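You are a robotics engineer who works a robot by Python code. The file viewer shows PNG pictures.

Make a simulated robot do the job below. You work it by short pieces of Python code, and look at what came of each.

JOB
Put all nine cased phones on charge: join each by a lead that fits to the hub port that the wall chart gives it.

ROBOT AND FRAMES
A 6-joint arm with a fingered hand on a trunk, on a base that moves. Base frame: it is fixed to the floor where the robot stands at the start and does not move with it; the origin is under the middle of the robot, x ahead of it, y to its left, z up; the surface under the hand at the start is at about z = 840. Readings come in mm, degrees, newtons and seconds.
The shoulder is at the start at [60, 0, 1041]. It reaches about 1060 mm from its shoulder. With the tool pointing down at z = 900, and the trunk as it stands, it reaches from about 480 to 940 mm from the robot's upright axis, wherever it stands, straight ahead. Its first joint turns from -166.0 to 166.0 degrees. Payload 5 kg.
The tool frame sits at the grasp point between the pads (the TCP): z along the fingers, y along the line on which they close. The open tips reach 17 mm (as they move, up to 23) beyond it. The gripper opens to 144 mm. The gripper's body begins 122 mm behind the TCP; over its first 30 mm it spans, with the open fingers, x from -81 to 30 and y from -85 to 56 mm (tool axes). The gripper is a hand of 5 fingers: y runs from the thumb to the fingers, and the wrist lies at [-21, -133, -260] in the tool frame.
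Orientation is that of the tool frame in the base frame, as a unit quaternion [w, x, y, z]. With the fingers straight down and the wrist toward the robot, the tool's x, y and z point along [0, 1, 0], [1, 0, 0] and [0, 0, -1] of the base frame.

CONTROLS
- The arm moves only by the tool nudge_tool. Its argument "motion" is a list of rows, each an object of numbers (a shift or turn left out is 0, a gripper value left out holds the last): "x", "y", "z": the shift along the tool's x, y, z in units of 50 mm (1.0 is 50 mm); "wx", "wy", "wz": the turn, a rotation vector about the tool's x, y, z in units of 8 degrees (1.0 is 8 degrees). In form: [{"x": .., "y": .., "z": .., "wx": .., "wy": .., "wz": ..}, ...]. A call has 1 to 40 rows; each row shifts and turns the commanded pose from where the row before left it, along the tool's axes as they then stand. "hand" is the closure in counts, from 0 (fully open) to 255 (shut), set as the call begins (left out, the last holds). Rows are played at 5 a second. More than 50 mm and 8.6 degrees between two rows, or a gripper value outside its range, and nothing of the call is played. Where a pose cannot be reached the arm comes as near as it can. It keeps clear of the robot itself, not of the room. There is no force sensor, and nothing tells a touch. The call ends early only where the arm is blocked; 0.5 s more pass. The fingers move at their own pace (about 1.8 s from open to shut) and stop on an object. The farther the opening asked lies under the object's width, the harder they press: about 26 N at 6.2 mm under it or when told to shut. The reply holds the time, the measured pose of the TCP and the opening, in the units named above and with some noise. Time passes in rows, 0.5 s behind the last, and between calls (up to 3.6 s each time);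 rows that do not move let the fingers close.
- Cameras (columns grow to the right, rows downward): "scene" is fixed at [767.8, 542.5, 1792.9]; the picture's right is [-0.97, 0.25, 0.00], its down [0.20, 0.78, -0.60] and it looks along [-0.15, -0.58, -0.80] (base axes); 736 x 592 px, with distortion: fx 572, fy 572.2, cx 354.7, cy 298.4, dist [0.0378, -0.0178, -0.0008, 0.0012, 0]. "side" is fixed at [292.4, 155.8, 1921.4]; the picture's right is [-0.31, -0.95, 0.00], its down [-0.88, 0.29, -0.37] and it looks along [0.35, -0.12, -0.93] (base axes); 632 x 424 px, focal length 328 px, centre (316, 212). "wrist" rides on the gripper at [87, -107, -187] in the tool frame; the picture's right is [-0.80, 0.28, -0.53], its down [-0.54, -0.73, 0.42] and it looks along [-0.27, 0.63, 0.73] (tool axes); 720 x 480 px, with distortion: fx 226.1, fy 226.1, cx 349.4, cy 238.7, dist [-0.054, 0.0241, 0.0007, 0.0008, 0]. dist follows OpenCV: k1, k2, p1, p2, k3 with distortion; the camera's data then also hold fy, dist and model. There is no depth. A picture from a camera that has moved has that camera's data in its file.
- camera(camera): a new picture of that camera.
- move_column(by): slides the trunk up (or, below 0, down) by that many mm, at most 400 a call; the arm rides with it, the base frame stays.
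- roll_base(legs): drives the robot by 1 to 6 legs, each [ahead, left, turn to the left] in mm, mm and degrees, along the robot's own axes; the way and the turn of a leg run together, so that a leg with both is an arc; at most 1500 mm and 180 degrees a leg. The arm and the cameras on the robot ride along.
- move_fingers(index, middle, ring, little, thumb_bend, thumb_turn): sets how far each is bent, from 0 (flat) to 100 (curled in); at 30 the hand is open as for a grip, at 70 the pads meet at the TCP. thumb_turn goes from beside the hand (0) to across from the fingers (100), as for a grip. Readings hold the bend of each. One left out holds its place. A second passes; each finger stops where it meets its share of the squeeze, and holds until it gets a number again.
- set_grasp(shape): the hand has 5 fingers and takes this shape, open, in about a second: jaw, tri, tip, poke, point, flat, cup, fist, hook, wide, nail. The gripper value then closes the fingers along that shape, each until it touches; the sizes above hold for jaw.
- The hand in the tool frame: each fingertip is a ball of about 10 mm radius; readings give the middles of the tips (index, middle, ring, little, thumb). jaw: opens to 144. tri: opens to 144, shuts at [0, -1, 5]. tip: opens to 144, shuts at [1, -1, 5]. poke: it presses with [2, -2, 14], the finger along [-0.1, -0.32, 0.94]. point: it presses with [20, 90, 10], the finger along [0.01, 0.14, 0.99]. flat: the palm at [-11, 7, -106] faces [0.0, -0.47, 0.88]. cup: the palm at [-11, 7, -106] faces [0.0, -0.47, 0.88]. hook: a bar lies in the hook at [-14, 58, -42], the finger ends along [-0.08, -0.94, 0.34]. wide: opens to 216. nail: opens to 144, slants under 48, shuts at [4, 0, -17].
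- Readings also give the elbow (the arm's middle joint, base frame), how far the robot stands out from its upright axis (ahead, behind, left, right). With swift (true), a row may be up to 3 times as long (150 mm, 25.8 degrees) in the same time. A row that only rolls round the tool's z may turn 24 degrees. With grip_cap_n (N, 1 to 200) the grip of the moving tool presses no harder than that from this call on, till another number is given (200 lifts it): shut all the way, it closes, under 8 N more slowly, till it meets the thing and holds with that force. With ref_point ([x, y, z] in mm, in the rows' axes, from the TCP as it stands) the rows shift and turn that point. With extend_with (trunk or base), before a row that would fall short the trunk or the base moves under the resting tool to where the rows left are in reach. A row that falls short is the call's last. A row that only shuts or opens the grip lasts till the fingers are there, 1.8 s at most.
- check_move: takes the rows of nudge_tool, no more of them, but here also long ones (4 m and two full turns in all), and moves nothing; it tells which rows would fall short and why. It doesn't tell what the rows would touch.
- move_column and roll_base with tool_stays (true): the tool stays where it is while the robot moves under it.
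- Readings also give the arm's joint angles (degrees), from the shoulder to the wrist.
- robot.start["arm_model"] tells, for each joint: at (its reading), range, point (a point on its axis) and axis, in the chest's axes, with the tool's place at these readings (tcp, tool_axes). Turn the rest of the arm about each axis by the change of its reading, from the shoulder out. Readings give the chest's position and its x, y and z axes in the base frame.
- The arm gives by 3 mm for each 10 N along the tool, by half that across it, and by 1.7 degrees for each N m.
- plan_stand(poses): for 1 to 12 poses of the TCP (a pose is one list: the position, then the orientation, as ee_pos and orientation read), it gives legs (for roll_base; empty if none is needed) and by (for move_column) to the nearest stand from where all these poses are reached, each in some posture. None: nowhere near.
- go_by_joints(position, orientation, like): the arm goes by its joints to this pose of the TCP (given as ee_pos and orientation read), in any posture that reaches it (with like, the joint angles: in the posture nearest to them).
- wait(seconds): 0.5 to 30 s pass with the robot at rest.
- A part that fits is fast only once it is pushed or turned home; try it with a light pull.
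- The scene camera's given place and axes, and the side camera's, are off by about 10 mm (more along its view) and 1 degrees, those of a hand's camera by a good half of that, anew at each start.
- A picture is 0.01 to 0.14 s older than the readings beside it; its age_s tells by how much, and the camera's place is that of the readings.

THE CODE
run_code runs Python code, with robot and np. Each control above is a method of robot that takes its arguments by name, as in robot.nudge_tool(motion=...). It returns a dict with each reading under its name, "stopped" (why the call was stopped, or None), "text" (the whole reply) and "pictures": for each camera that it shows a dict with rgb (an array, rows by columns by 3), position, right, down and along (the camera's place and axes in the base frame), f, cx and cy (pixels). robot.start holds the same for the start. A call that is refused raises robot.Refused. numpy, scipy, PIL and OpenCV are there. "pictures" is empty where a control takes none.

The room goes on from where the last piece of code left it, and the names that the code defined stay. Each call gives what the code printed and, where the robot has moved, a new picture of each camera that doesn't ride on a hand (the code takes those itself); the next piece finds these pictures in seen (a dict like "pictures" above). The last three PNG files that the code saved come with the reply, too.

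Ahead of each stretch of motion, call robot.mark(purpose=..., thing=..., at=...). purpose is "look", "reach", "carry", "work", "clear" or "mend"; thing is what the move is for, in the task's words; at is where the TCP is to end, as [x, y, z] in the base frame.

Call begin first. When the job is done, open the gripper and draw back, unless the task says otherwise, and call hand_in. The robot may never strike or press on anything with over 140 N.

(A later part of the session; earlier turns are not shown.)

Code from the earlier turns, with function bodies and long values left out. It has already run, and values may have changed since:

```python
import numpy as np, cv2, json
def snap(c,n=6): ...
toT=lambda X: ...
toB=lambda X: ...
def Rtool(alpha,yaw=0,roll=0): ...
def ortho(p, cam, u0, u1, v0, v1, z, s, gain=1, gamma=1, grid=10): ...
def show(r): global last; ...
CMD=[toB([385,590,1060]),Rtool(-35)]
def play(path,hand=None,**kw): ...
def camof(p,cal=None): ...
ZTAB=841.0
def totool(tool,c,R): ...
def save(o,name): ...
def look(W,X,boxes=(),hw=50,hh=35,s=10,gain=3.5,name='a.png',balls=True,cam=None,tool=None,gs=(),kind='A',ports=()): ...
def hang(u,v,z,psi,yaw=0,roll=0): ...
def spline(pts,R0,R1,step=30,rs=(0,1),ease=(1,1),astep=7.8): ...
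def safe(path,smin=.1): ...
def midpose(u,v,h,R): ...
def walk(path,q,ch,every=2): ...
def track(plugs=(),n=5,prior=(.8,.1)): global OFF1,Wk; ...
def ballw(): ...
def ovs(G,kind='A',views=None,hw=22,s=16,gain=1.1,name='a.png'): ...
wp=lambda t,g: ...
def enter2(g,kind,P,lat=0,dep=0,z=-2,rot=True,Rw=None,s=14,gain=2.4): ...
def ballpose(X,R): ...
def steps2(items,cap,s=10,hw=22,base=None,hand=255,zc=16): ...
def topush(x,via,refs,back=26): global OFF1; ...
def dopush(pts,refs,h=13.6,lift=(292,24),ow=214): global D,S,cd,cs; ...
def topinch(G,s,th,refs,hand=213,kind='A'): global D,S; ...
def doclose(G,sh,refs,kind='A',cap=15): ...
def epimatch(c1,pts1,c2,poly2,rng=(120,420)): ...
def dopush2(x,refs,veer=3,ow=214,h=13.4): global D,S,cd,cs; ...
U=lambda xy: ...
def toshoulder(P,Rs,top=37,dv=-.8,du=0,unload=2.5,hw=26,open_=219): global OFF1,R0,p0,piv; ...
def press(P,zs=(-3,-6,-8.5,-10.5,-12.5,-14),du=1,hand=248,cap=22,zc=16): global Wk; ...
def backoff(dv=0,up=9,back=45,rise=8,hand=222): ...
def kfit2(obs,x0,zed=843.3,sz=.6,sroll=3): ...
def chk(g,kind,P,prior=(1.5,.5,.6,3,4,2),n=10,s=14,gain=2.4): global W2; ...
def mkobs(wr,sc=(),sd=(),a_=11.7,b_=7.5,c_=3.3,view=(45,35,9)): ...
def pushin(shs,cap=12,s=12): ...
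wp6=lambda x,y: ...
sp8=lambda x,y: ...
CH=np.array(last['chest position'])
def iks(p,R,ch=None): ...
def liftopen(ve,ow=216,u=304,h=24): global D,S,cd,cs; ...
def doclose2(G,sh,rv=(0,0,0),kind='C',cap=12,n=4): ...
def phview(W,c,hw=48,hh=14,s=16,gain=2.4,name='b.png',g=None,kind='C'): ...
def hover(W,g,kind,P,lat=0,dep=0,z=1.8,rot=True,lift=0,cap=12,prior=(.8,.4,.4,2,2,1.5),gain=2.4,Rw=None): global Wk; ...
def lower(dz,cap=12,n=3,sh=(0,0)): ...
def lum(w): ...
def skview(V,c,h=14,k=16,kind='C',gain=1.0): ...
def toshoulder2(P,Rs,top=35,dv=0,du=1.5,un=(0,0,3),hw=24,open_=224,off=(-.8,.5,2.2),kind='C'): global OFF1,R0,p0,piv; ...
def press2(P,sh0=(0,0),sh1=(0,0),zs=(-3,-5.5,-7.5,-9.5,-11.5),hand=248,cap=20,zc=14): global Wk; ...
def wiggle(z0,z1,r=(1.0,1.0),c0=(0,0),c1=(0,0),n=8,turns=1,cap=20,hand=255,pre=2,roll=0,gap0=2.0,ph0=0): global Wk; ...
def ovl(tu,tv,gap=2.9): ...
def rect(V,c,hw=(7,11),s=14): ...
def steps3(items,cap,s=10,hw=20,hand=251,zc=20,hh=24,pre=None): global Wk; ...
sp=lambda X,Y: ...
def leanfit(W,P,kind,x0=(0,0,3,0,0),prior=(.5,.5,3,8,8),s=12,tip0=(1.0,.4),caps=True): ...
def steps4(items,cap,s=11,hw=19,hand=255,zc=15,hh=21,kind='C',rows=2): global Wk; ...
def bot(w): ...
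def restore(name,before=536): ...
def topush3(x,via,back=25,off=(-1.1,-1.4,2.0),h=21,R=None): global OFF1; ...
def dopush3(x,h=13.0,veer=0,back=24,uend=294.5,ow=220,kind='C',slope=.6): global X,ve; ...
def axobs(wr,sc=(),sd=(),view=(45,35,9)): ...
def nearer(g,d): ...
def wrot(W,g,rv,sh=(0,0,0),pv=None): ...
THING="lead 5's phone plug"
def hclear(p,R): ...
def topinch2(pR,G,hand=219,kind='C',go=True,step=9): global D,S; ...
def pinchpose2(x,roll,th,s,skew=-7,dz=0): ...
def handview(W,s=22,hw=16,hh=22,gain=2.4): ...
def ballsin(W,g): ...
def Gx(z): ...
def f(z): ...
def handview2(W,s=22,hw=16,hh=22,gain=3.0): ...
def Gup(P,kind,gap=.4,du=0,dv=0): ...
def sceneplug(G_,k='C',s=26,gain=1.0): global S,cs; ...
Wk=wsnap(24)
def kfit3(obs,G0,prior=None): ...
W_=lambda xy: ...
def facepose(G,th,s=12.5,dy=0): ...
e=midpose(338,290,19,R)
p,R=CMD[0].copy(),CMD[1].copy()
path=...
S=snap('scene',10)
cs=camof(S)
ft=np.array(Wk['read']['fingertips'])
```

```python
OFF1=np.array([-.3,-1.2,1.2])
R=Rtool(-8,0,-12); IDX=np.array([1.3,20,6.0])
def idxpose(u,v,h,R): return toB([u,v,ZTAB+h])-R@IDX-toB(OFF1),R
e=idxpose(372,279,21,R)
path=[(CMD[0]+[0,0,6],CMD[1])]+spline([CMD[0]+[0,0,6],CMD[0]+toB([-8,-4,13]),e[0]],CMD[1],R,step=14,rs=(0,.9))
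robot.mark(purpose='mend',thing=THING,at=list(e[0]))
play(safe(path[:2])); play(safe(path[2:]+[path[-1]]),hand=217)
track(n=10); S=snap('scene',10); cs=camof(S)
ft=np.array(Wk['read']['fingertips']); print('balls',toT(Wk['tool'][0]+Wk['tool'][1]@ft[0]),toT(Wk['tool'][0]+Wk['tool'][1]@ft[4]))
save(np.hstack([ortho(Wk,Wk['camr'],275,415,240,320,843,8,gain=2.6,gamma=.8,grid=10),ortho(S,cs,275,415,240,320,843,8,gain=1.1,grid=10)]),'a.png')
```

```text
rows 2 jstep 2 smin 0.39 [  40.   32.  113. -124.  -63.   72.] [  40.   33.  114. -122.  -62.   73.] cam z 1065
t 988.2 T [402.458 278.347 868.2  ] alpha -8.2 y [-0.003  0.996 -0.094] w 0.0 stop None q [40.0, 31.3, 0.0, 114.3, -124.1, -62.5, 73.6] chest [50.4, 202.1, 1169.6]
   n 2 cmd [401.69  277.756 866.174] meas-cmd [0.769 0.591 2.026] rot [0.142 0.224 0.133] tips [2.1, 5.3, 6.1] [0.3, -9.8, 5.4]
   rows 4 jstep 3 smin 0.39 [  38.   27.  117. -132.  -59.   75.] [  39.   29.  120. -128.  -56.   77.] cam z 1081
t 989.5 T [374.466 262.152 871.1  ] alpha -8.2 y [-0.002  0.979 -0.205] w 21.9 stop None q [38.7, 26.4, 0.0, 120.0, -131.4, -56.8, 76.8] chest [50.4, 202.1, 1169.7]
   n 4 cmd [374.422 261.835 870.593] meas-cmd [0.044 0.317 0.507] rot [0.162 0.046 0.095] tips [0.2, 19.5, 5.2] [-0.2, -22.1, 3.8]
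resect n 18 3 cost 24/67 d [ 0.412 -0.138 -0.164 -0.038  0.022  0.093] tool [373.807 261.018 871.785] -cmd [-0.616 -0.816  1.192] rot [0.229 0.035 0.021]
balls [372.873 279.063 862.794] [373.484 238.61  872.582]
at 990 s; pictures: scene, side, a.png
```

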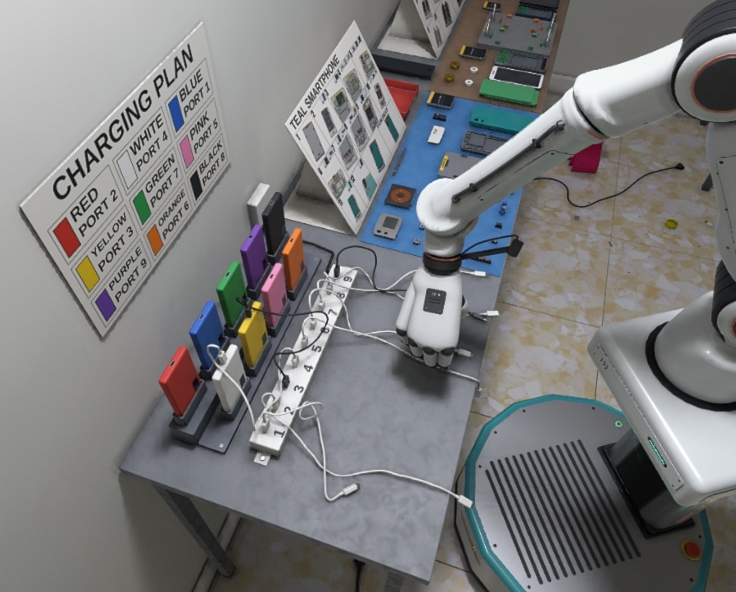

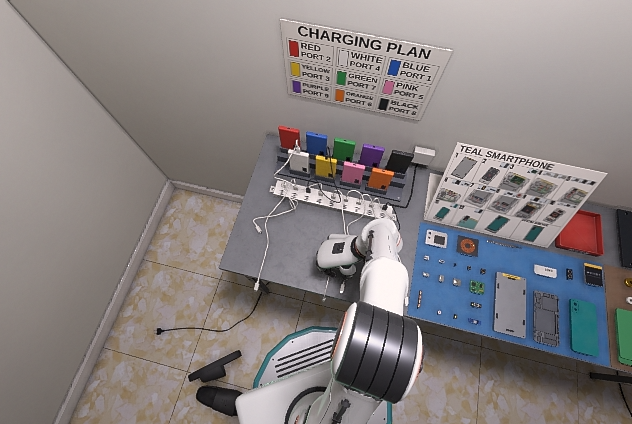

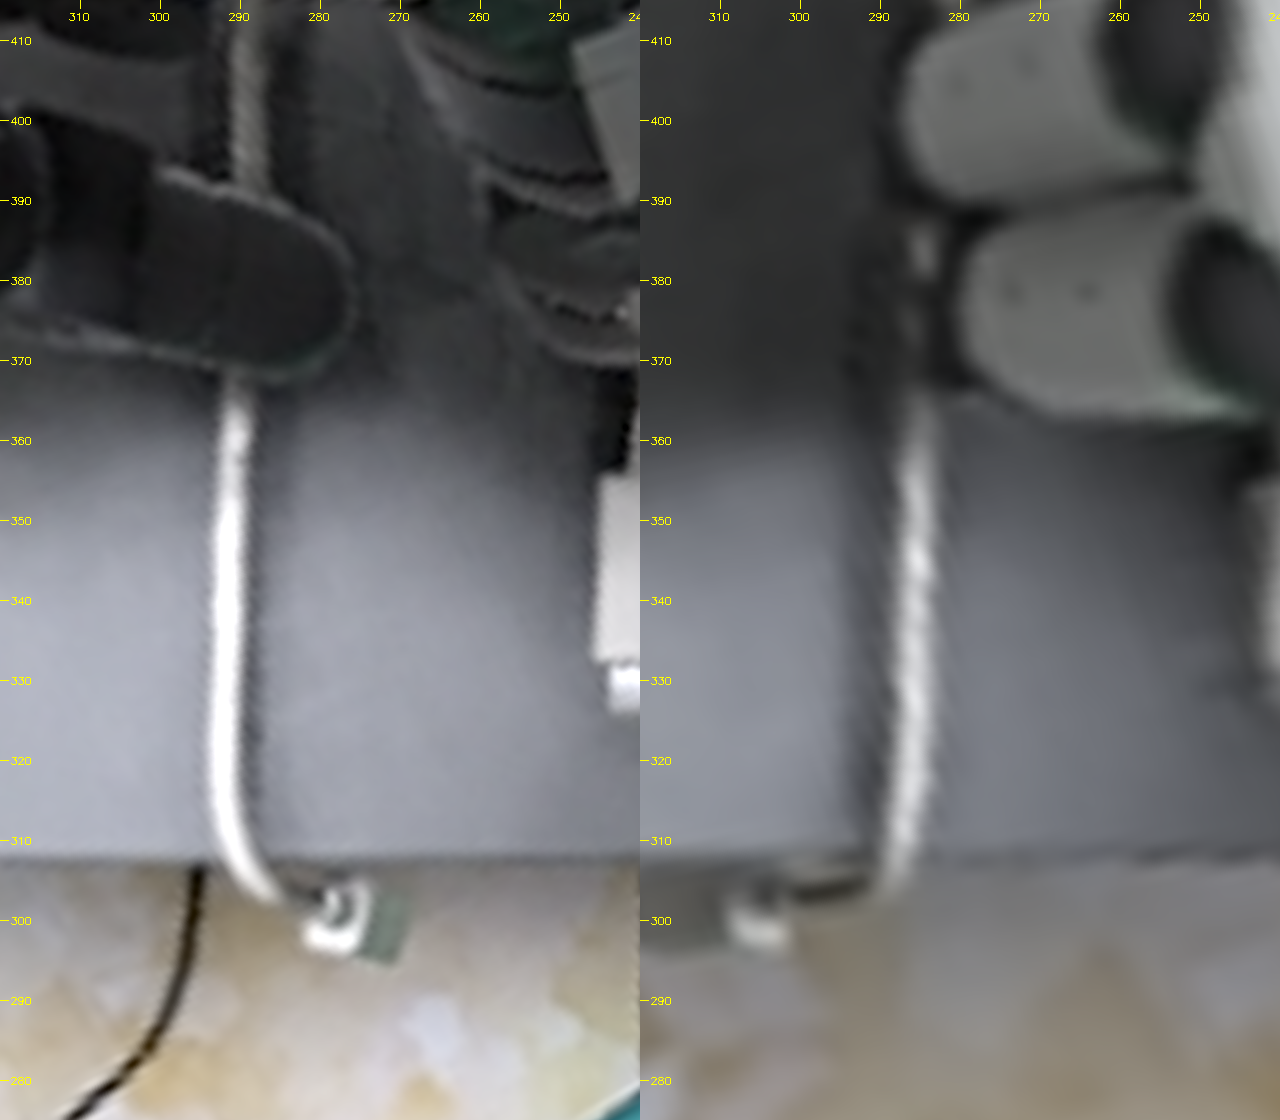

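```python
p,R=CMD[0].copy(),CMD[1].copy()
path=[(p+toB(s_),R) for s_ in [(-3,9.3,0),(-4,9.6,-3.5),(-4,9.6,-7),(-4,9.6,-9.6),(-4,9.6,-9.6),(2,9.5,-9.6),(9,9.3,-9.6),(16,9.1,-9.6),(16,9.1,-9.6)]]
robot.mark(purpose='mend',thing=THING,at=list(path[-1][0]))
play(safe(path))
track(n=10); S=snap('scene',10); cs=camof(S)
ft=np.array(Wk['read']['fingertips']); print('balls',toT(Wk['tool'][0]+Wk['tool'][1]@ft[0]),toT(Wk['tool'][0]+Wk['tool'][1]@ft[4]))
save(np.hstack([ortho(Wk,Wk['camr'],275,415,240,320,843,8,gain=2.6,gamma=.8,grid=10),ortho(S,cs,275,415,240,320,843,8,gain=1.1,grid=10)]),'a.png')
```

```text
rows 9 jstep 1 smin 0.38 [  37.   26.  117. -131.  -56.   76.] [  37.   29.  121. -131.  -54.   78.] cam z 1076
t 991.6 T [390.811 270.577 863.2  ] alpha -8.4 y [-0.004  0.979 -0.202] w 20.3 stop None q [37.4, 29.3, 0.0, 116.8, -130.9, -57.0, 77.9] chest [50.0, 202.3, 1169.7]
   n 9 cmd [390.422 270.935 860.993] meas-cmd [ 0.388 -0.358  2.207] rot [0.354 0.232 0.172] tips [0.8, 19.6, 6.0] [-0.2, -22.1, 3.8]
resect n 16 1 cost 13/55 d [ 0.031  0.628 -0.431 -0.072  0.006  0.063] tool [389.399 270.468 863.971] -cmd [-1.023 -0.467  2.978] rot [0.377 0.343 0.098]
balls [387.683 288.488 854.321] [389.112 248.056 864.712]
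at 992 s; pictures: scene, side, a.png
```

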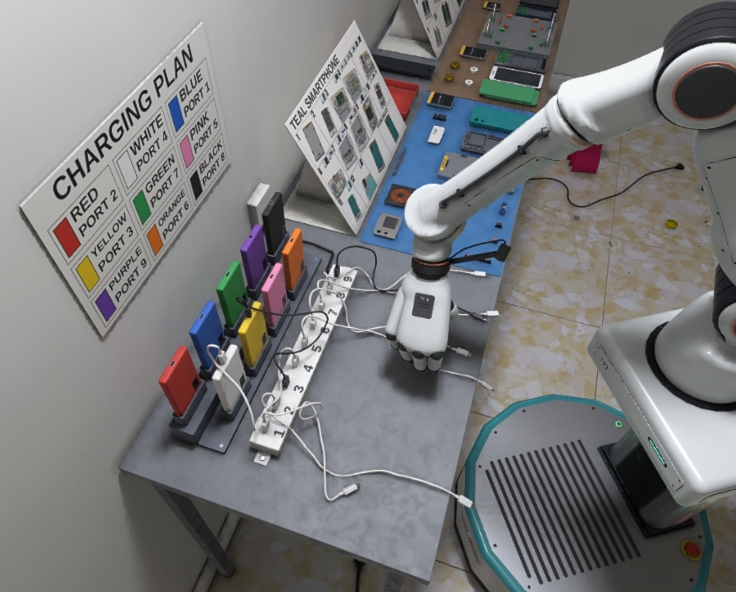

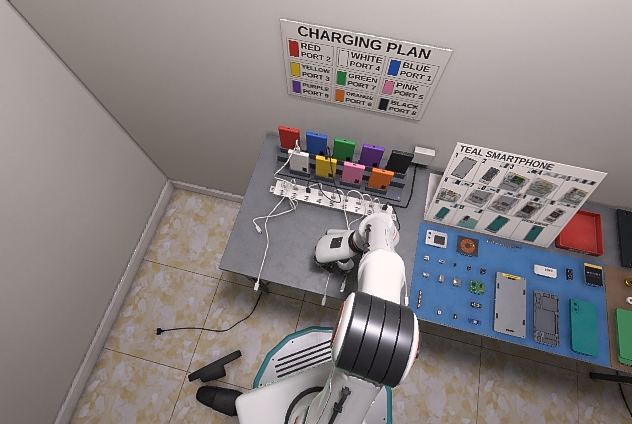

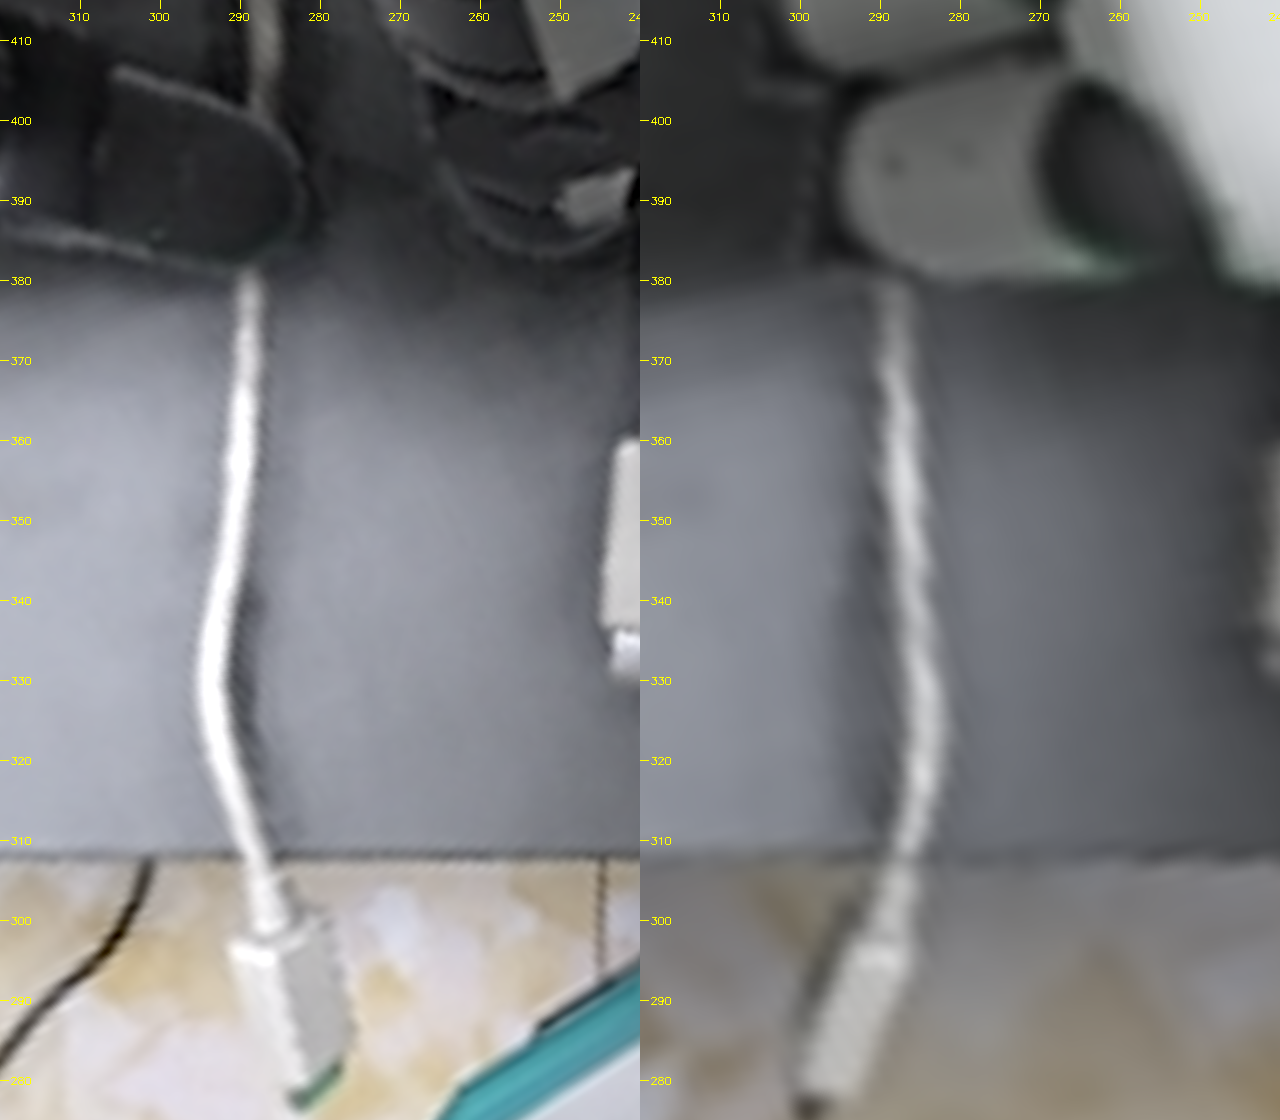

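```python
p,R=CMD[0].copy(),CMD[1].copy()
path=[(p+toB(s_),R) for s_ in [(1,2.5,0),(2,5,0),(3,6,0),(3,6,0)]]
robot.mark(purpose='mend',thing=THING,at=list(path[-1][0]))
play(safe(path))
def edgeview(v0=250,v1=330,u0=270,u1=400,s=8,name='a.png',z=843,gain=2.2):
    global S,cs
    track(n=10); S=snap('scene',10); cs=camof(S)
    ft=np.array(Wk['read']['fingertips']); print('balls',toT(Wk['tool'][0]+Wk['tool'][1]@ft[0]),toT(Wk['tool'][0]+Wk['tool'][1]@ft[4]))
    save(np.hstack([ortho(Wk,Wk['camr'],u0,u1,v0,v1,z,s,gain=gain,gamma=.9,grid=10),ortho(S,cs,u0,u1,v0,v1,z,s,gain=1.1,grid=10)]),name)
edgeview()
```

```text
rows 4 jstep 1 smin 0.38 [  37.   30.  117. -131.  -56.   78.] [  37.   30.  117. -131.  -56.   78.] cam z 1076
t 992.8 T [392.63  275.683 864.1  ] alpha -8.4 y [-0.002  0.979 -0.202] w 23.4 stop None q [36.8, 29.5, 0.0, 116.5, -130.8, -56.7, 78.3] chest [50.1, 202.1, 1169.7]
   n 4 cmd [393.422 276.935 860.993] meas-cmd [-0.793 -1.252  3.107] rot [0.35  0.218 0.063] tips [1.5, 20.4, 5.2] [-0.2, -22.1, 3.8]
resect n 16 1 cost 14/53 d [-0.695 -0.858 -0.721  0.035  0.04   0.075] tool [392.643 274.74  863.186] -cmd [-0.779 -2.195  2.193] rot [0.326 0.183 0.155]
balls [390.354 293.712 854.227] [392.376 252.329 863.946]
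at 993 s; pictures: scene, side, a.png
```

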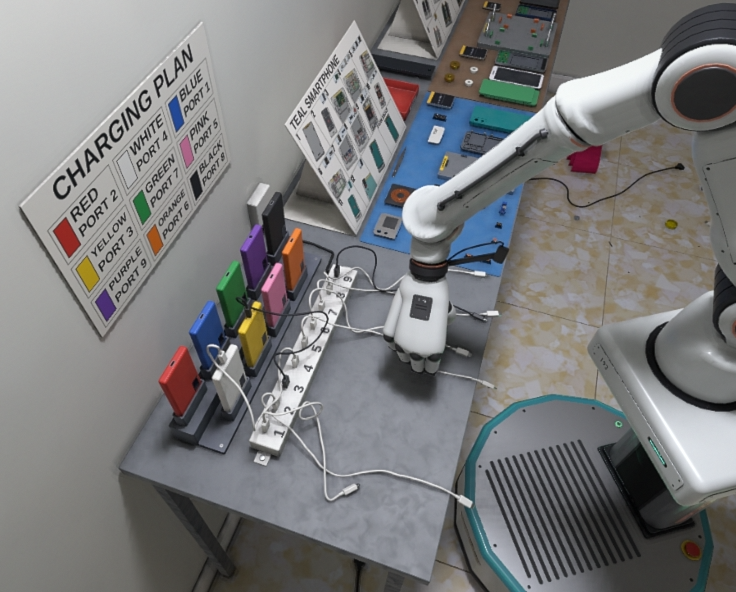

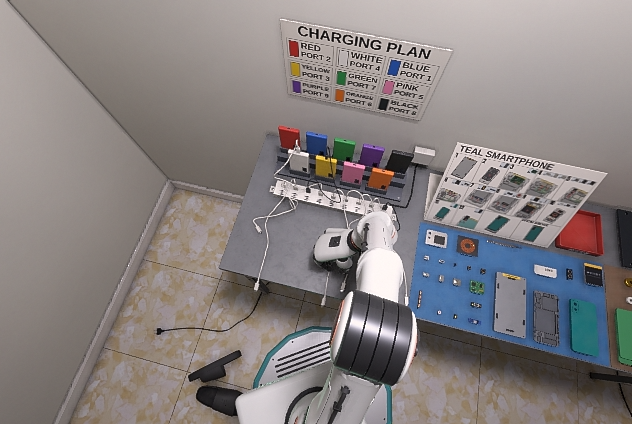

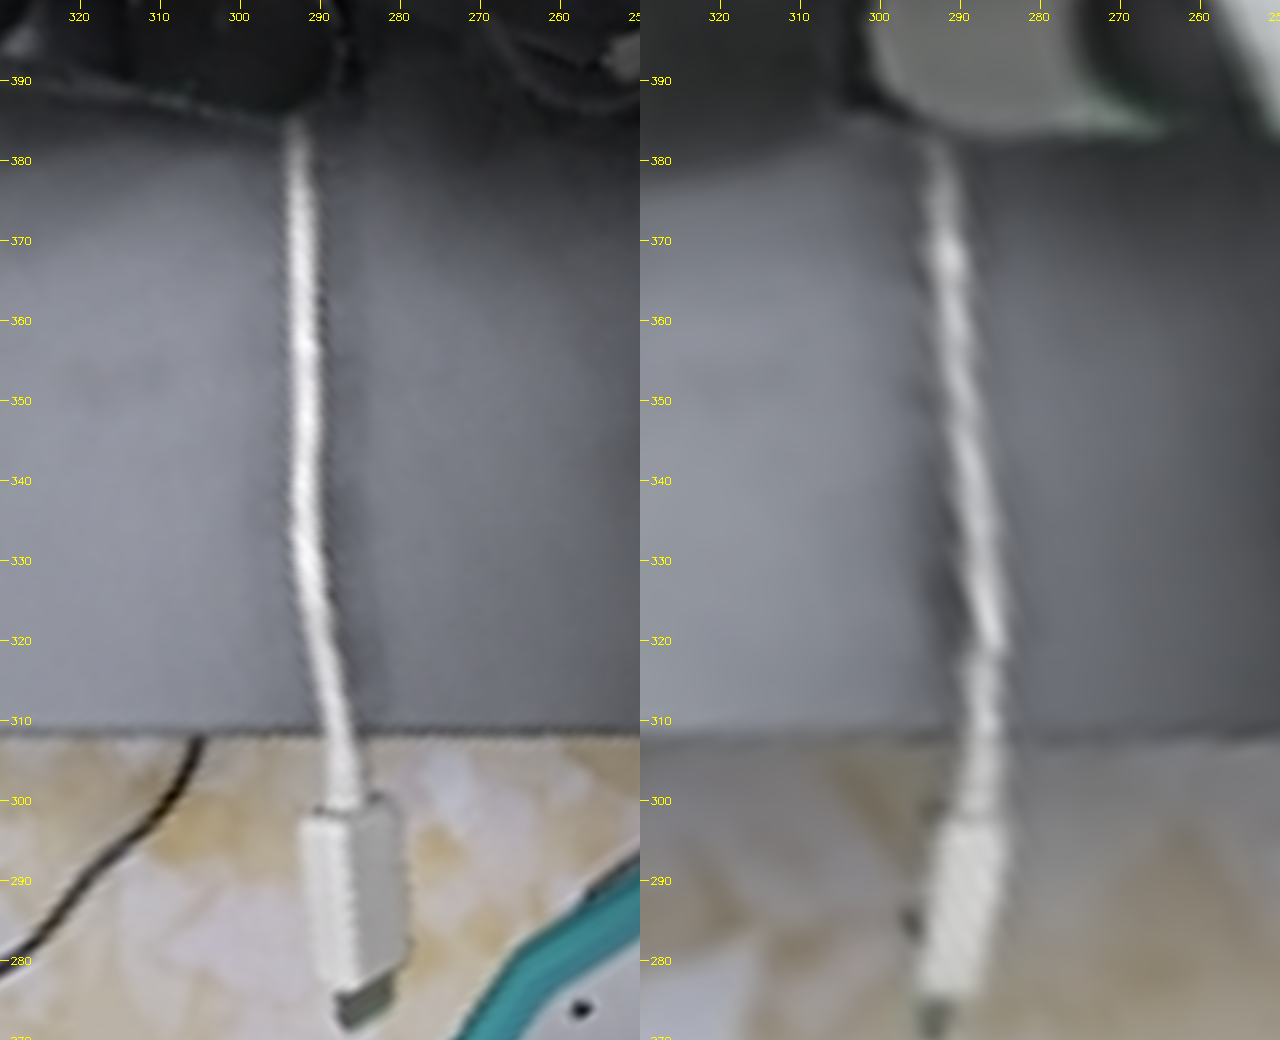

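```python
p,R=CMD[0].copy(),CMD[1].copy()
path=[(p+toB(s_),R) for s_ in [(5,1.5,0),(10,4,0),(14,7,0),(17,10,0),(17,10,0)]]
robot.mark(purpose='mend',thing=THING,at=list(path[-1][0]))
play(safe(path))
edgeview()
```

```text
rows 5 jstep 1 smin 0.38 [  35.   30.  113. -131.  -57.   79.] [  36.   31.  116. -131.  -56.   80.] cam z 1076
t 993.9 T [410.531 286.306 861.7  ] alpha -8.5 y [-0.002  0.979 -0.202] w 20.8 stop None q [35.4, 31.4, 0.0, 113.1, -130.7, -57.7, 80.5] chest [50.6, 202.2, 1169.7]
   n 5 cmd [410.422 286.935 860.993] meas-cmd [ 0.108 -0.629  0.707] rot [0.318 0.327 0.054] tips [-0.1, 22.3, 5.9] [-0.2, -22.1, 3.8]
resect n 16 3 cost 14/61 d [ 0.061  0.298  0.153 -0.106 -0.004 -0.006] tool [410.669 285.596 862.815] -cmd [ 0.247 -1.339  1.822] rot [0.341 0.272 0.182]
balls [409.833 306.25  852.576] [410.414 263.185 863.57 ]
at 994 s; pictures: scene, side, a.png
```

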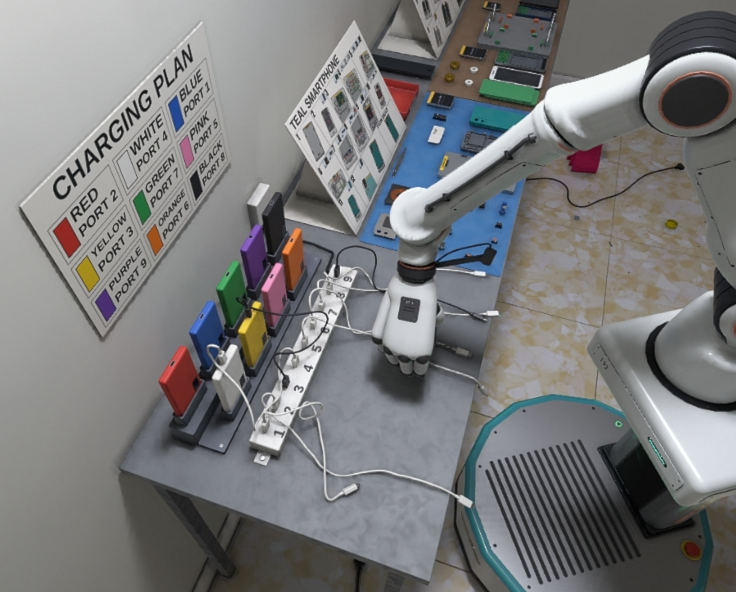

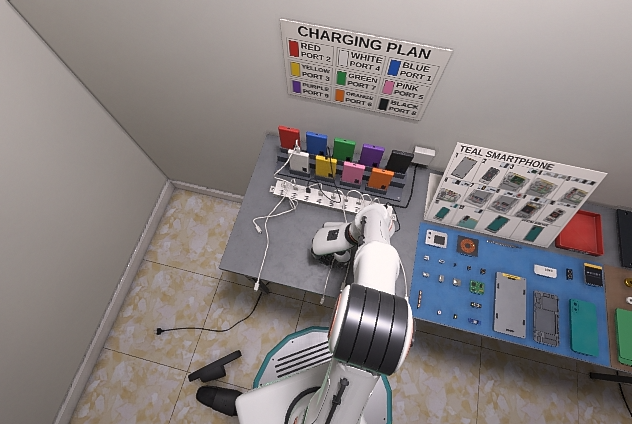

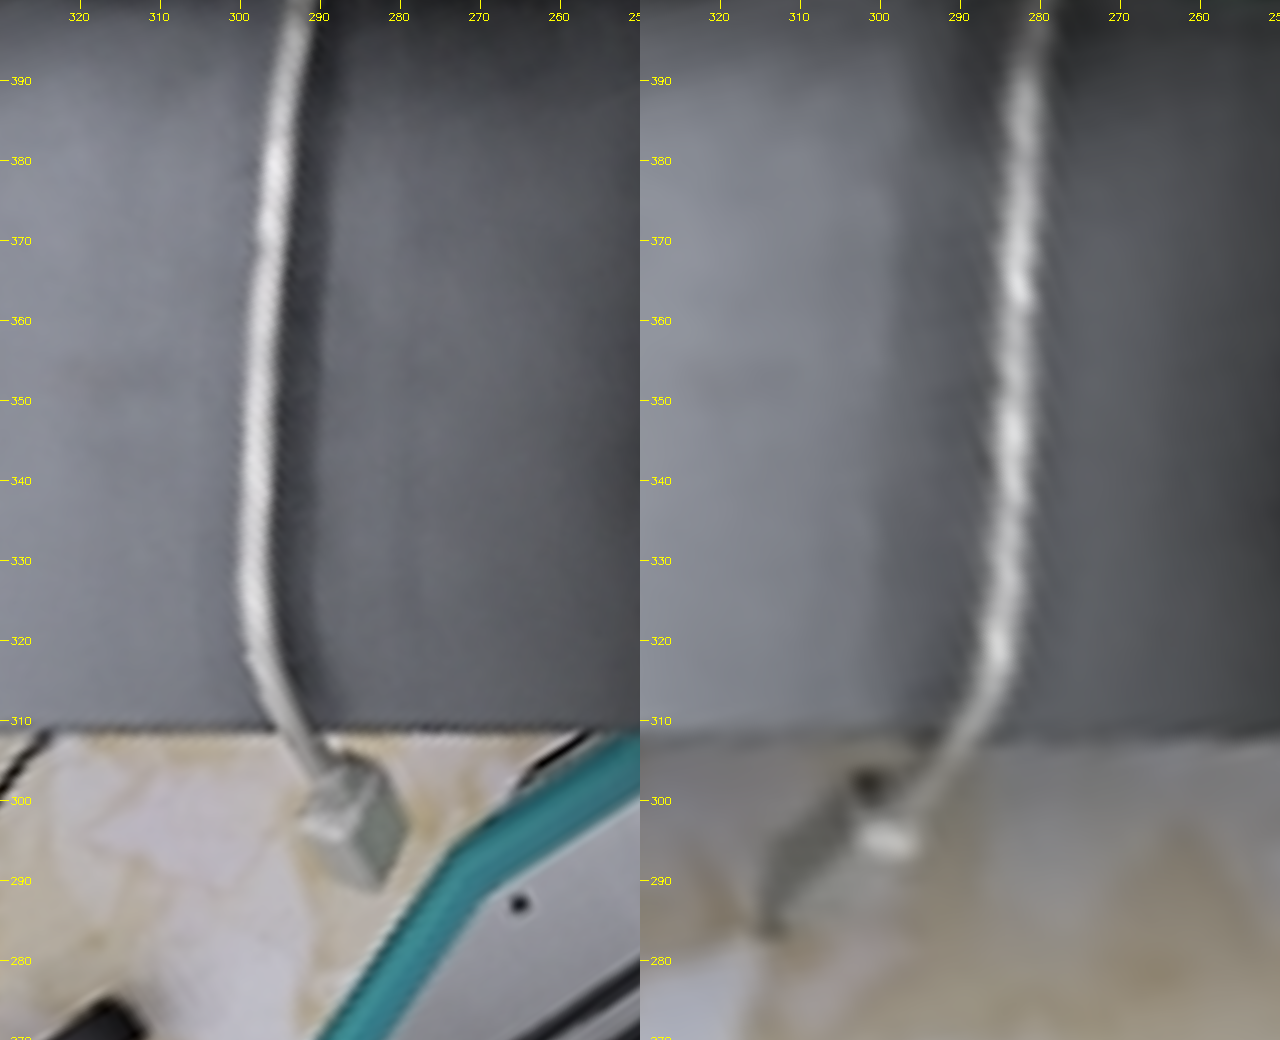

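```python
OFF1=np.array([-.6,-.9,1.3]); IDX=np.array([.6,20.8,5.7]); R=CMD[1].copy()
pts=[(408,306,24),(392,297,29),(374,290,28),(368,289.5,24),(368,289.5,19),(368,289.5,15),(368,289.5,11.8),(368,289.5,11.8),(374,289.5,11.8),(382,289.5,11.8),(390,289.5,11.8),(397,289.5,11.8),(403,289.5,11.8),(403,289.5,11.8)]
path=[idxpose(*q,R) for q in pts]
robot.mark(purpose='mend',thing=THING,at=list(path[-1][0]))
play(safe(path))
edgeview(u1=410)
```

```text
rows 14 jstep 3 smin 0.38 [  35.   26.  114. -131.  -58.   76.] [  37.   31.  121. -131.  -54.   82.] cam z 1076
t 997.0 T [404.57  270.662 862.3  ] alpha -8.3 y [-0.002  0.979 -0.204] w 20.9 stop None q [37.3, 30.8, 0.0, 114.2, -131.2, -57.8, 79.1] chest [50.5, 202.1, 1169.7]
   n 14 cmd [404.987 271.211 861.264] meas-cmd [-0.418 -0.549  1.036] rot [0.24  0.187 0.074] tips [-0.5, 20.8, 5.8] [-0.2, -22.1, 3.8]
resect n 16 2 cost 14/59 d [-0.767 -0.842  0.426  0.034 -0.046 -0.008] tool [404.255 269.81  862.965] -cmd [-0.733 -1.401  1.701] rot [0.245 0.171 0.078]
balls [403.887 288.989 853.037] [403.957 247.401 863.757]
at 997 s; pictures: scene, side, a.png
```

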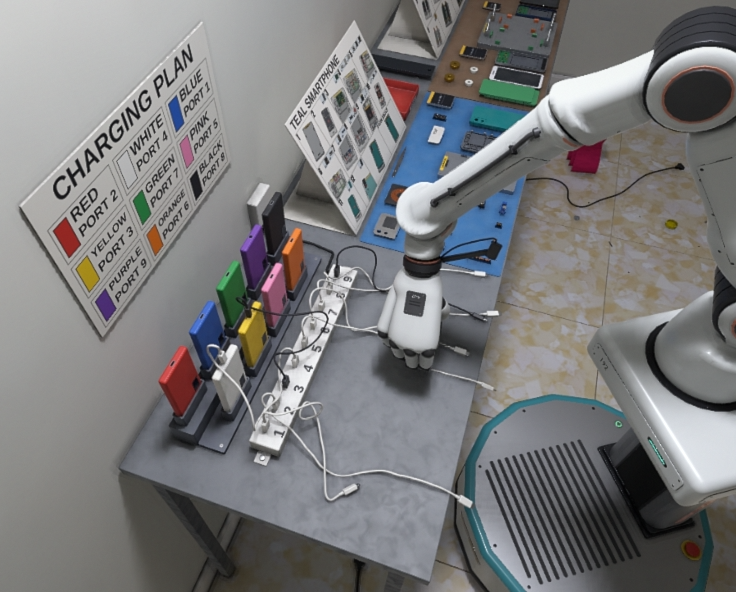

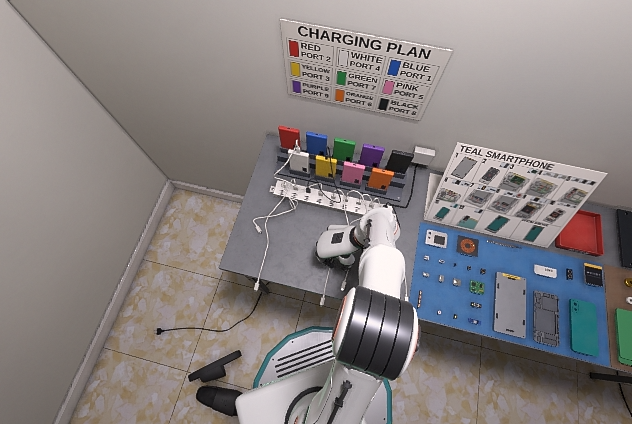

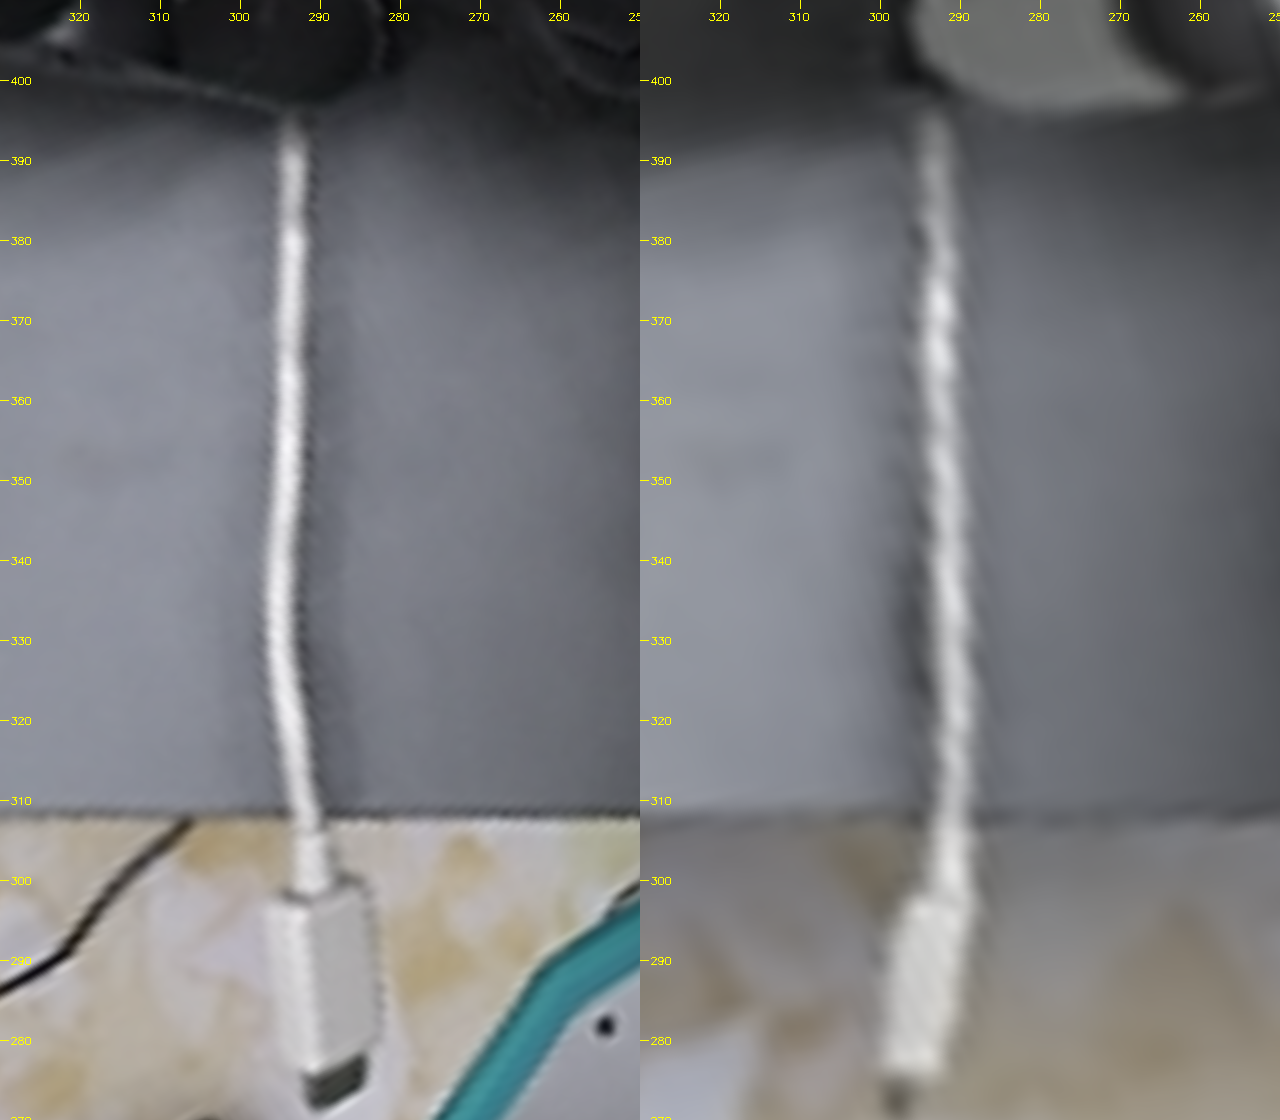

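```python
THB=np.array([-.2,-22,3.8]); OFF1=np.array([-.5,-1.2,1.4])
def thbpose(u,v,h,R): return toB([u,v,ZTAB+h])-R@THB-toB(OFF1),R
R1=Rtool(-10,-8,8)
e=thbpose(324,270,13,R1)
path=[(CMD[0]+[0,0,7],CMD[1])]+spline([CMD[0]+[0,0,7],CMD[0]+toB([-25,6,18]),e[0]+toB([8,0,14]),e[0]],CMD[1],R1,step=20,rs=(0,.85))
path+=[thbpose(324,v,13,R1) for v in (280,295,315,335,355,375,395,413,428,438,442)]
walk(path,last['joint angles'],CH,0)
robot.mark(purpose='mend',thing=THING,at=list(path[-1][0]))
play(safe(path+[path[-1]]))
edgeview(v0=400,v1=490,u0=265,u1=390)
```

```text
min {'slab': 4, 'leg': 120, 'slip': 808, 'hub': 114, 'ph': 192, 'wall': 330, 'ph2': 247, 'cords': 87, 'base': 552, 'floor': 864}
   rows 19 jstep 7 smin 0.34 [  24.   27.  115. -132.  -67.   57.] [ 49.  30. 130. -90. -56.  80.] cam z 1042
t 1001.1 T [327.347 462.828 861.5  ] alpha -8.9 y [0.134 0.982 0.132] w 20.0 stop None q [23.9, 28.6, 0.0, 129.6, -90.7, -55.4, 58.7] chest [50.4, 202.5, 1169.7]
   n 19 cmd [327.917 464.189 859.402] meas-cmd [-0.571 -1.361  2.098] rot [-0.395 -0.014  0.211] tips [1.4, 19.8, 6.3] [-0.2, -22.1, 3.8]
resect n 18 0 cost 7/42 d [-0.327 -0.219  0.796 -0.025 -0.076  0.002] tool [326.63  463.047 861.268] -cmd [-1.288 -1.142  1.866] rot [-0.371  0.     0.233]
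balls [326.942 483.61  857.988] [323.285 441.903 854.589]
at 1001 s; pictures: scene, side, a.png
```

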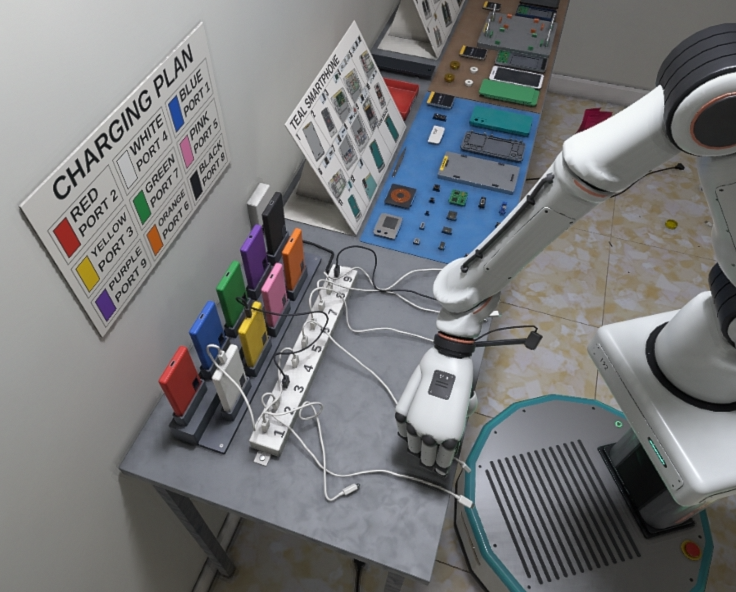

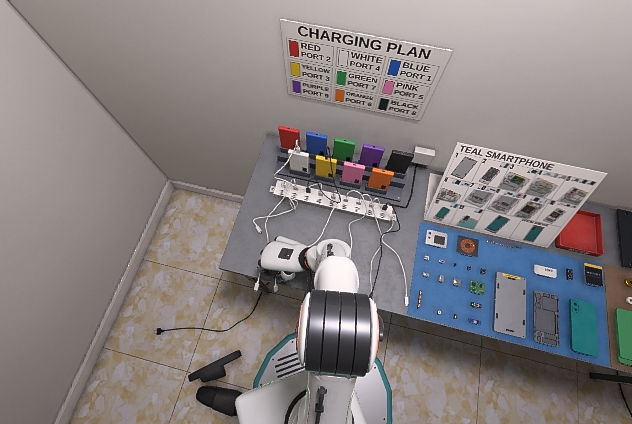

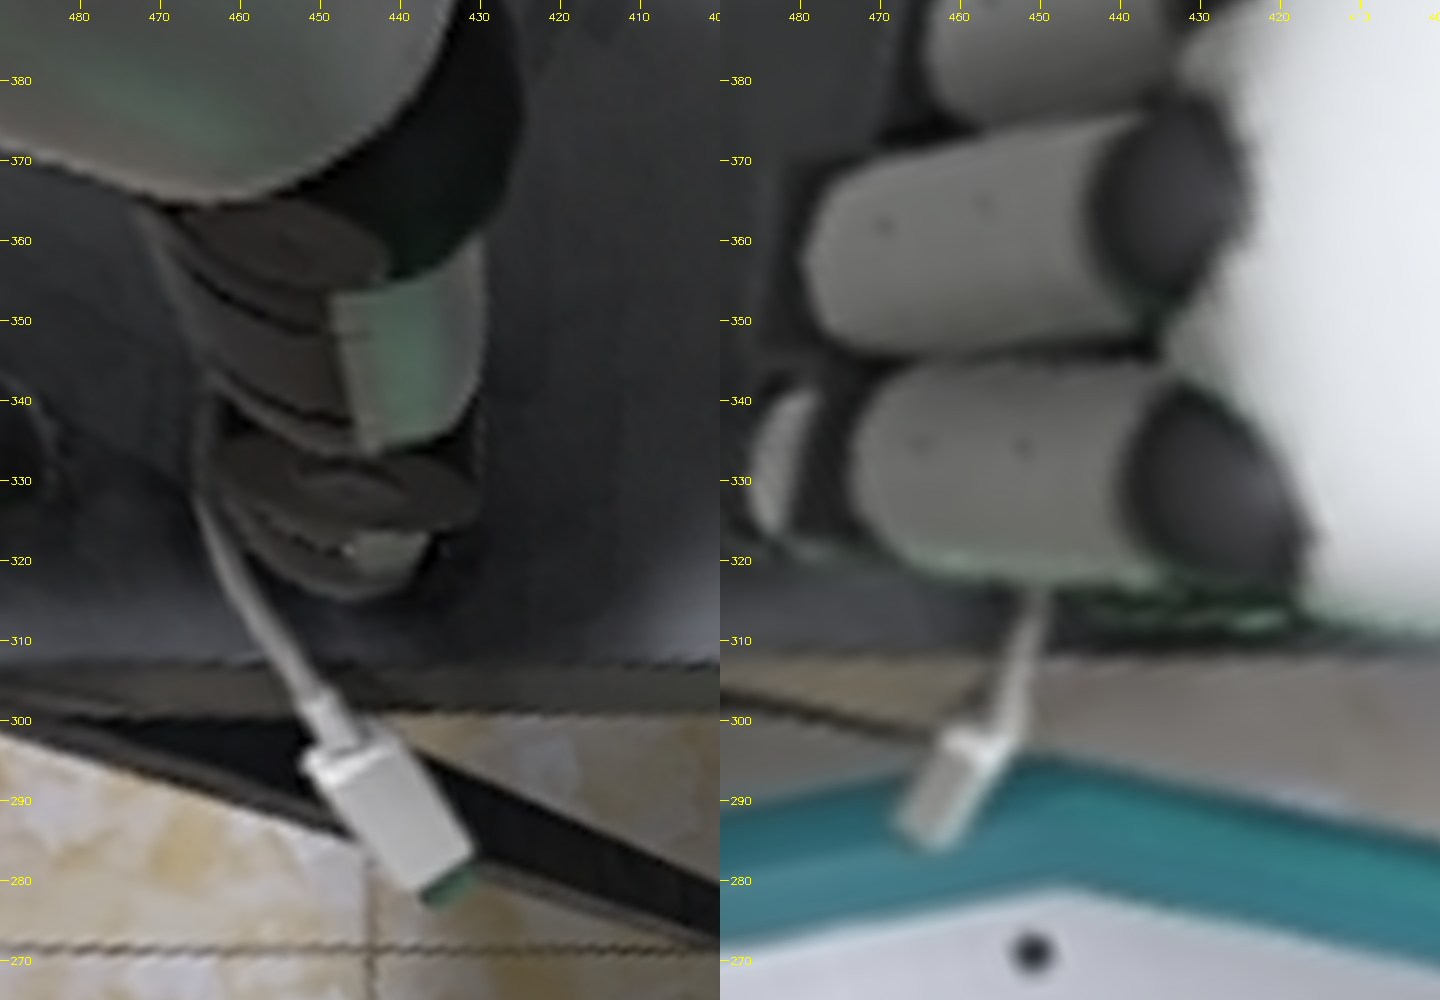

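```python
path=[thbpose(324,v,13,R1) for v in (449,457,462)]
R2=Rtool(-14,-12,6); e=thbpose(306,447,28,R2)
path+=spline([path[-1][0],path[-1][0]+toB([-3,-6,8]),e[0]],R1,R2,step=9,rs=(.2,1))
robot.mark(purpose='mend',thing=THING,at=list(path[-1][0]))
play(safe(path+[path[-1]]))
track(n=16); S=snap('scene',16); cs=camof(S); D=snap('side',16); cd=camof(D)
X=toB([290,468,830]); G=hang(290,468,830,40,-12,30); ovs(G,'C',hw=15,s=22)
look(Wk,X,hw=45,hh=35,s=9,gain=2.4,gs=[totool(Wk['tool'],*G)],tool=Wk['tool'],cam=Wk['camr'],name='b.png',kind='C')
```

```text
rows 8 jstep 3 smin 0.33 [ 21.  26. 129. -91. -55.  58.] [ 23.  30. 131. -88. -55.  66.] cam z 1041
t 1003.2 T [311.747 467.983 873.3  ] alpha -12.7 y [0.204 0.974 0.103] w 20.4 stop None q [22.9, 25.9, 0.0, 131.3, -91.8, -54.9, 66.1] chest [50.4, 202.6, 1169.7]
   n 8 cmd [312.465 469.01  873.148] meas-cmd [-0.718 -1.027  0.152] rot [-0.061  0.128  0.2  ] tips [1.4, 19.8, 6.3] [0.6, -22.7, 4.6]
resect n 19 0 cost 17/44 d [ 0.075  0.116 -0.269 -0.014  0.023 -0.035] tool [311.498 468.134 874.839] -cmd [-0.967 -0.876  1.691] rot [-0.105  0.022  0.111]
at 1003 s; pictures: scene, side, a.png, b.png
```

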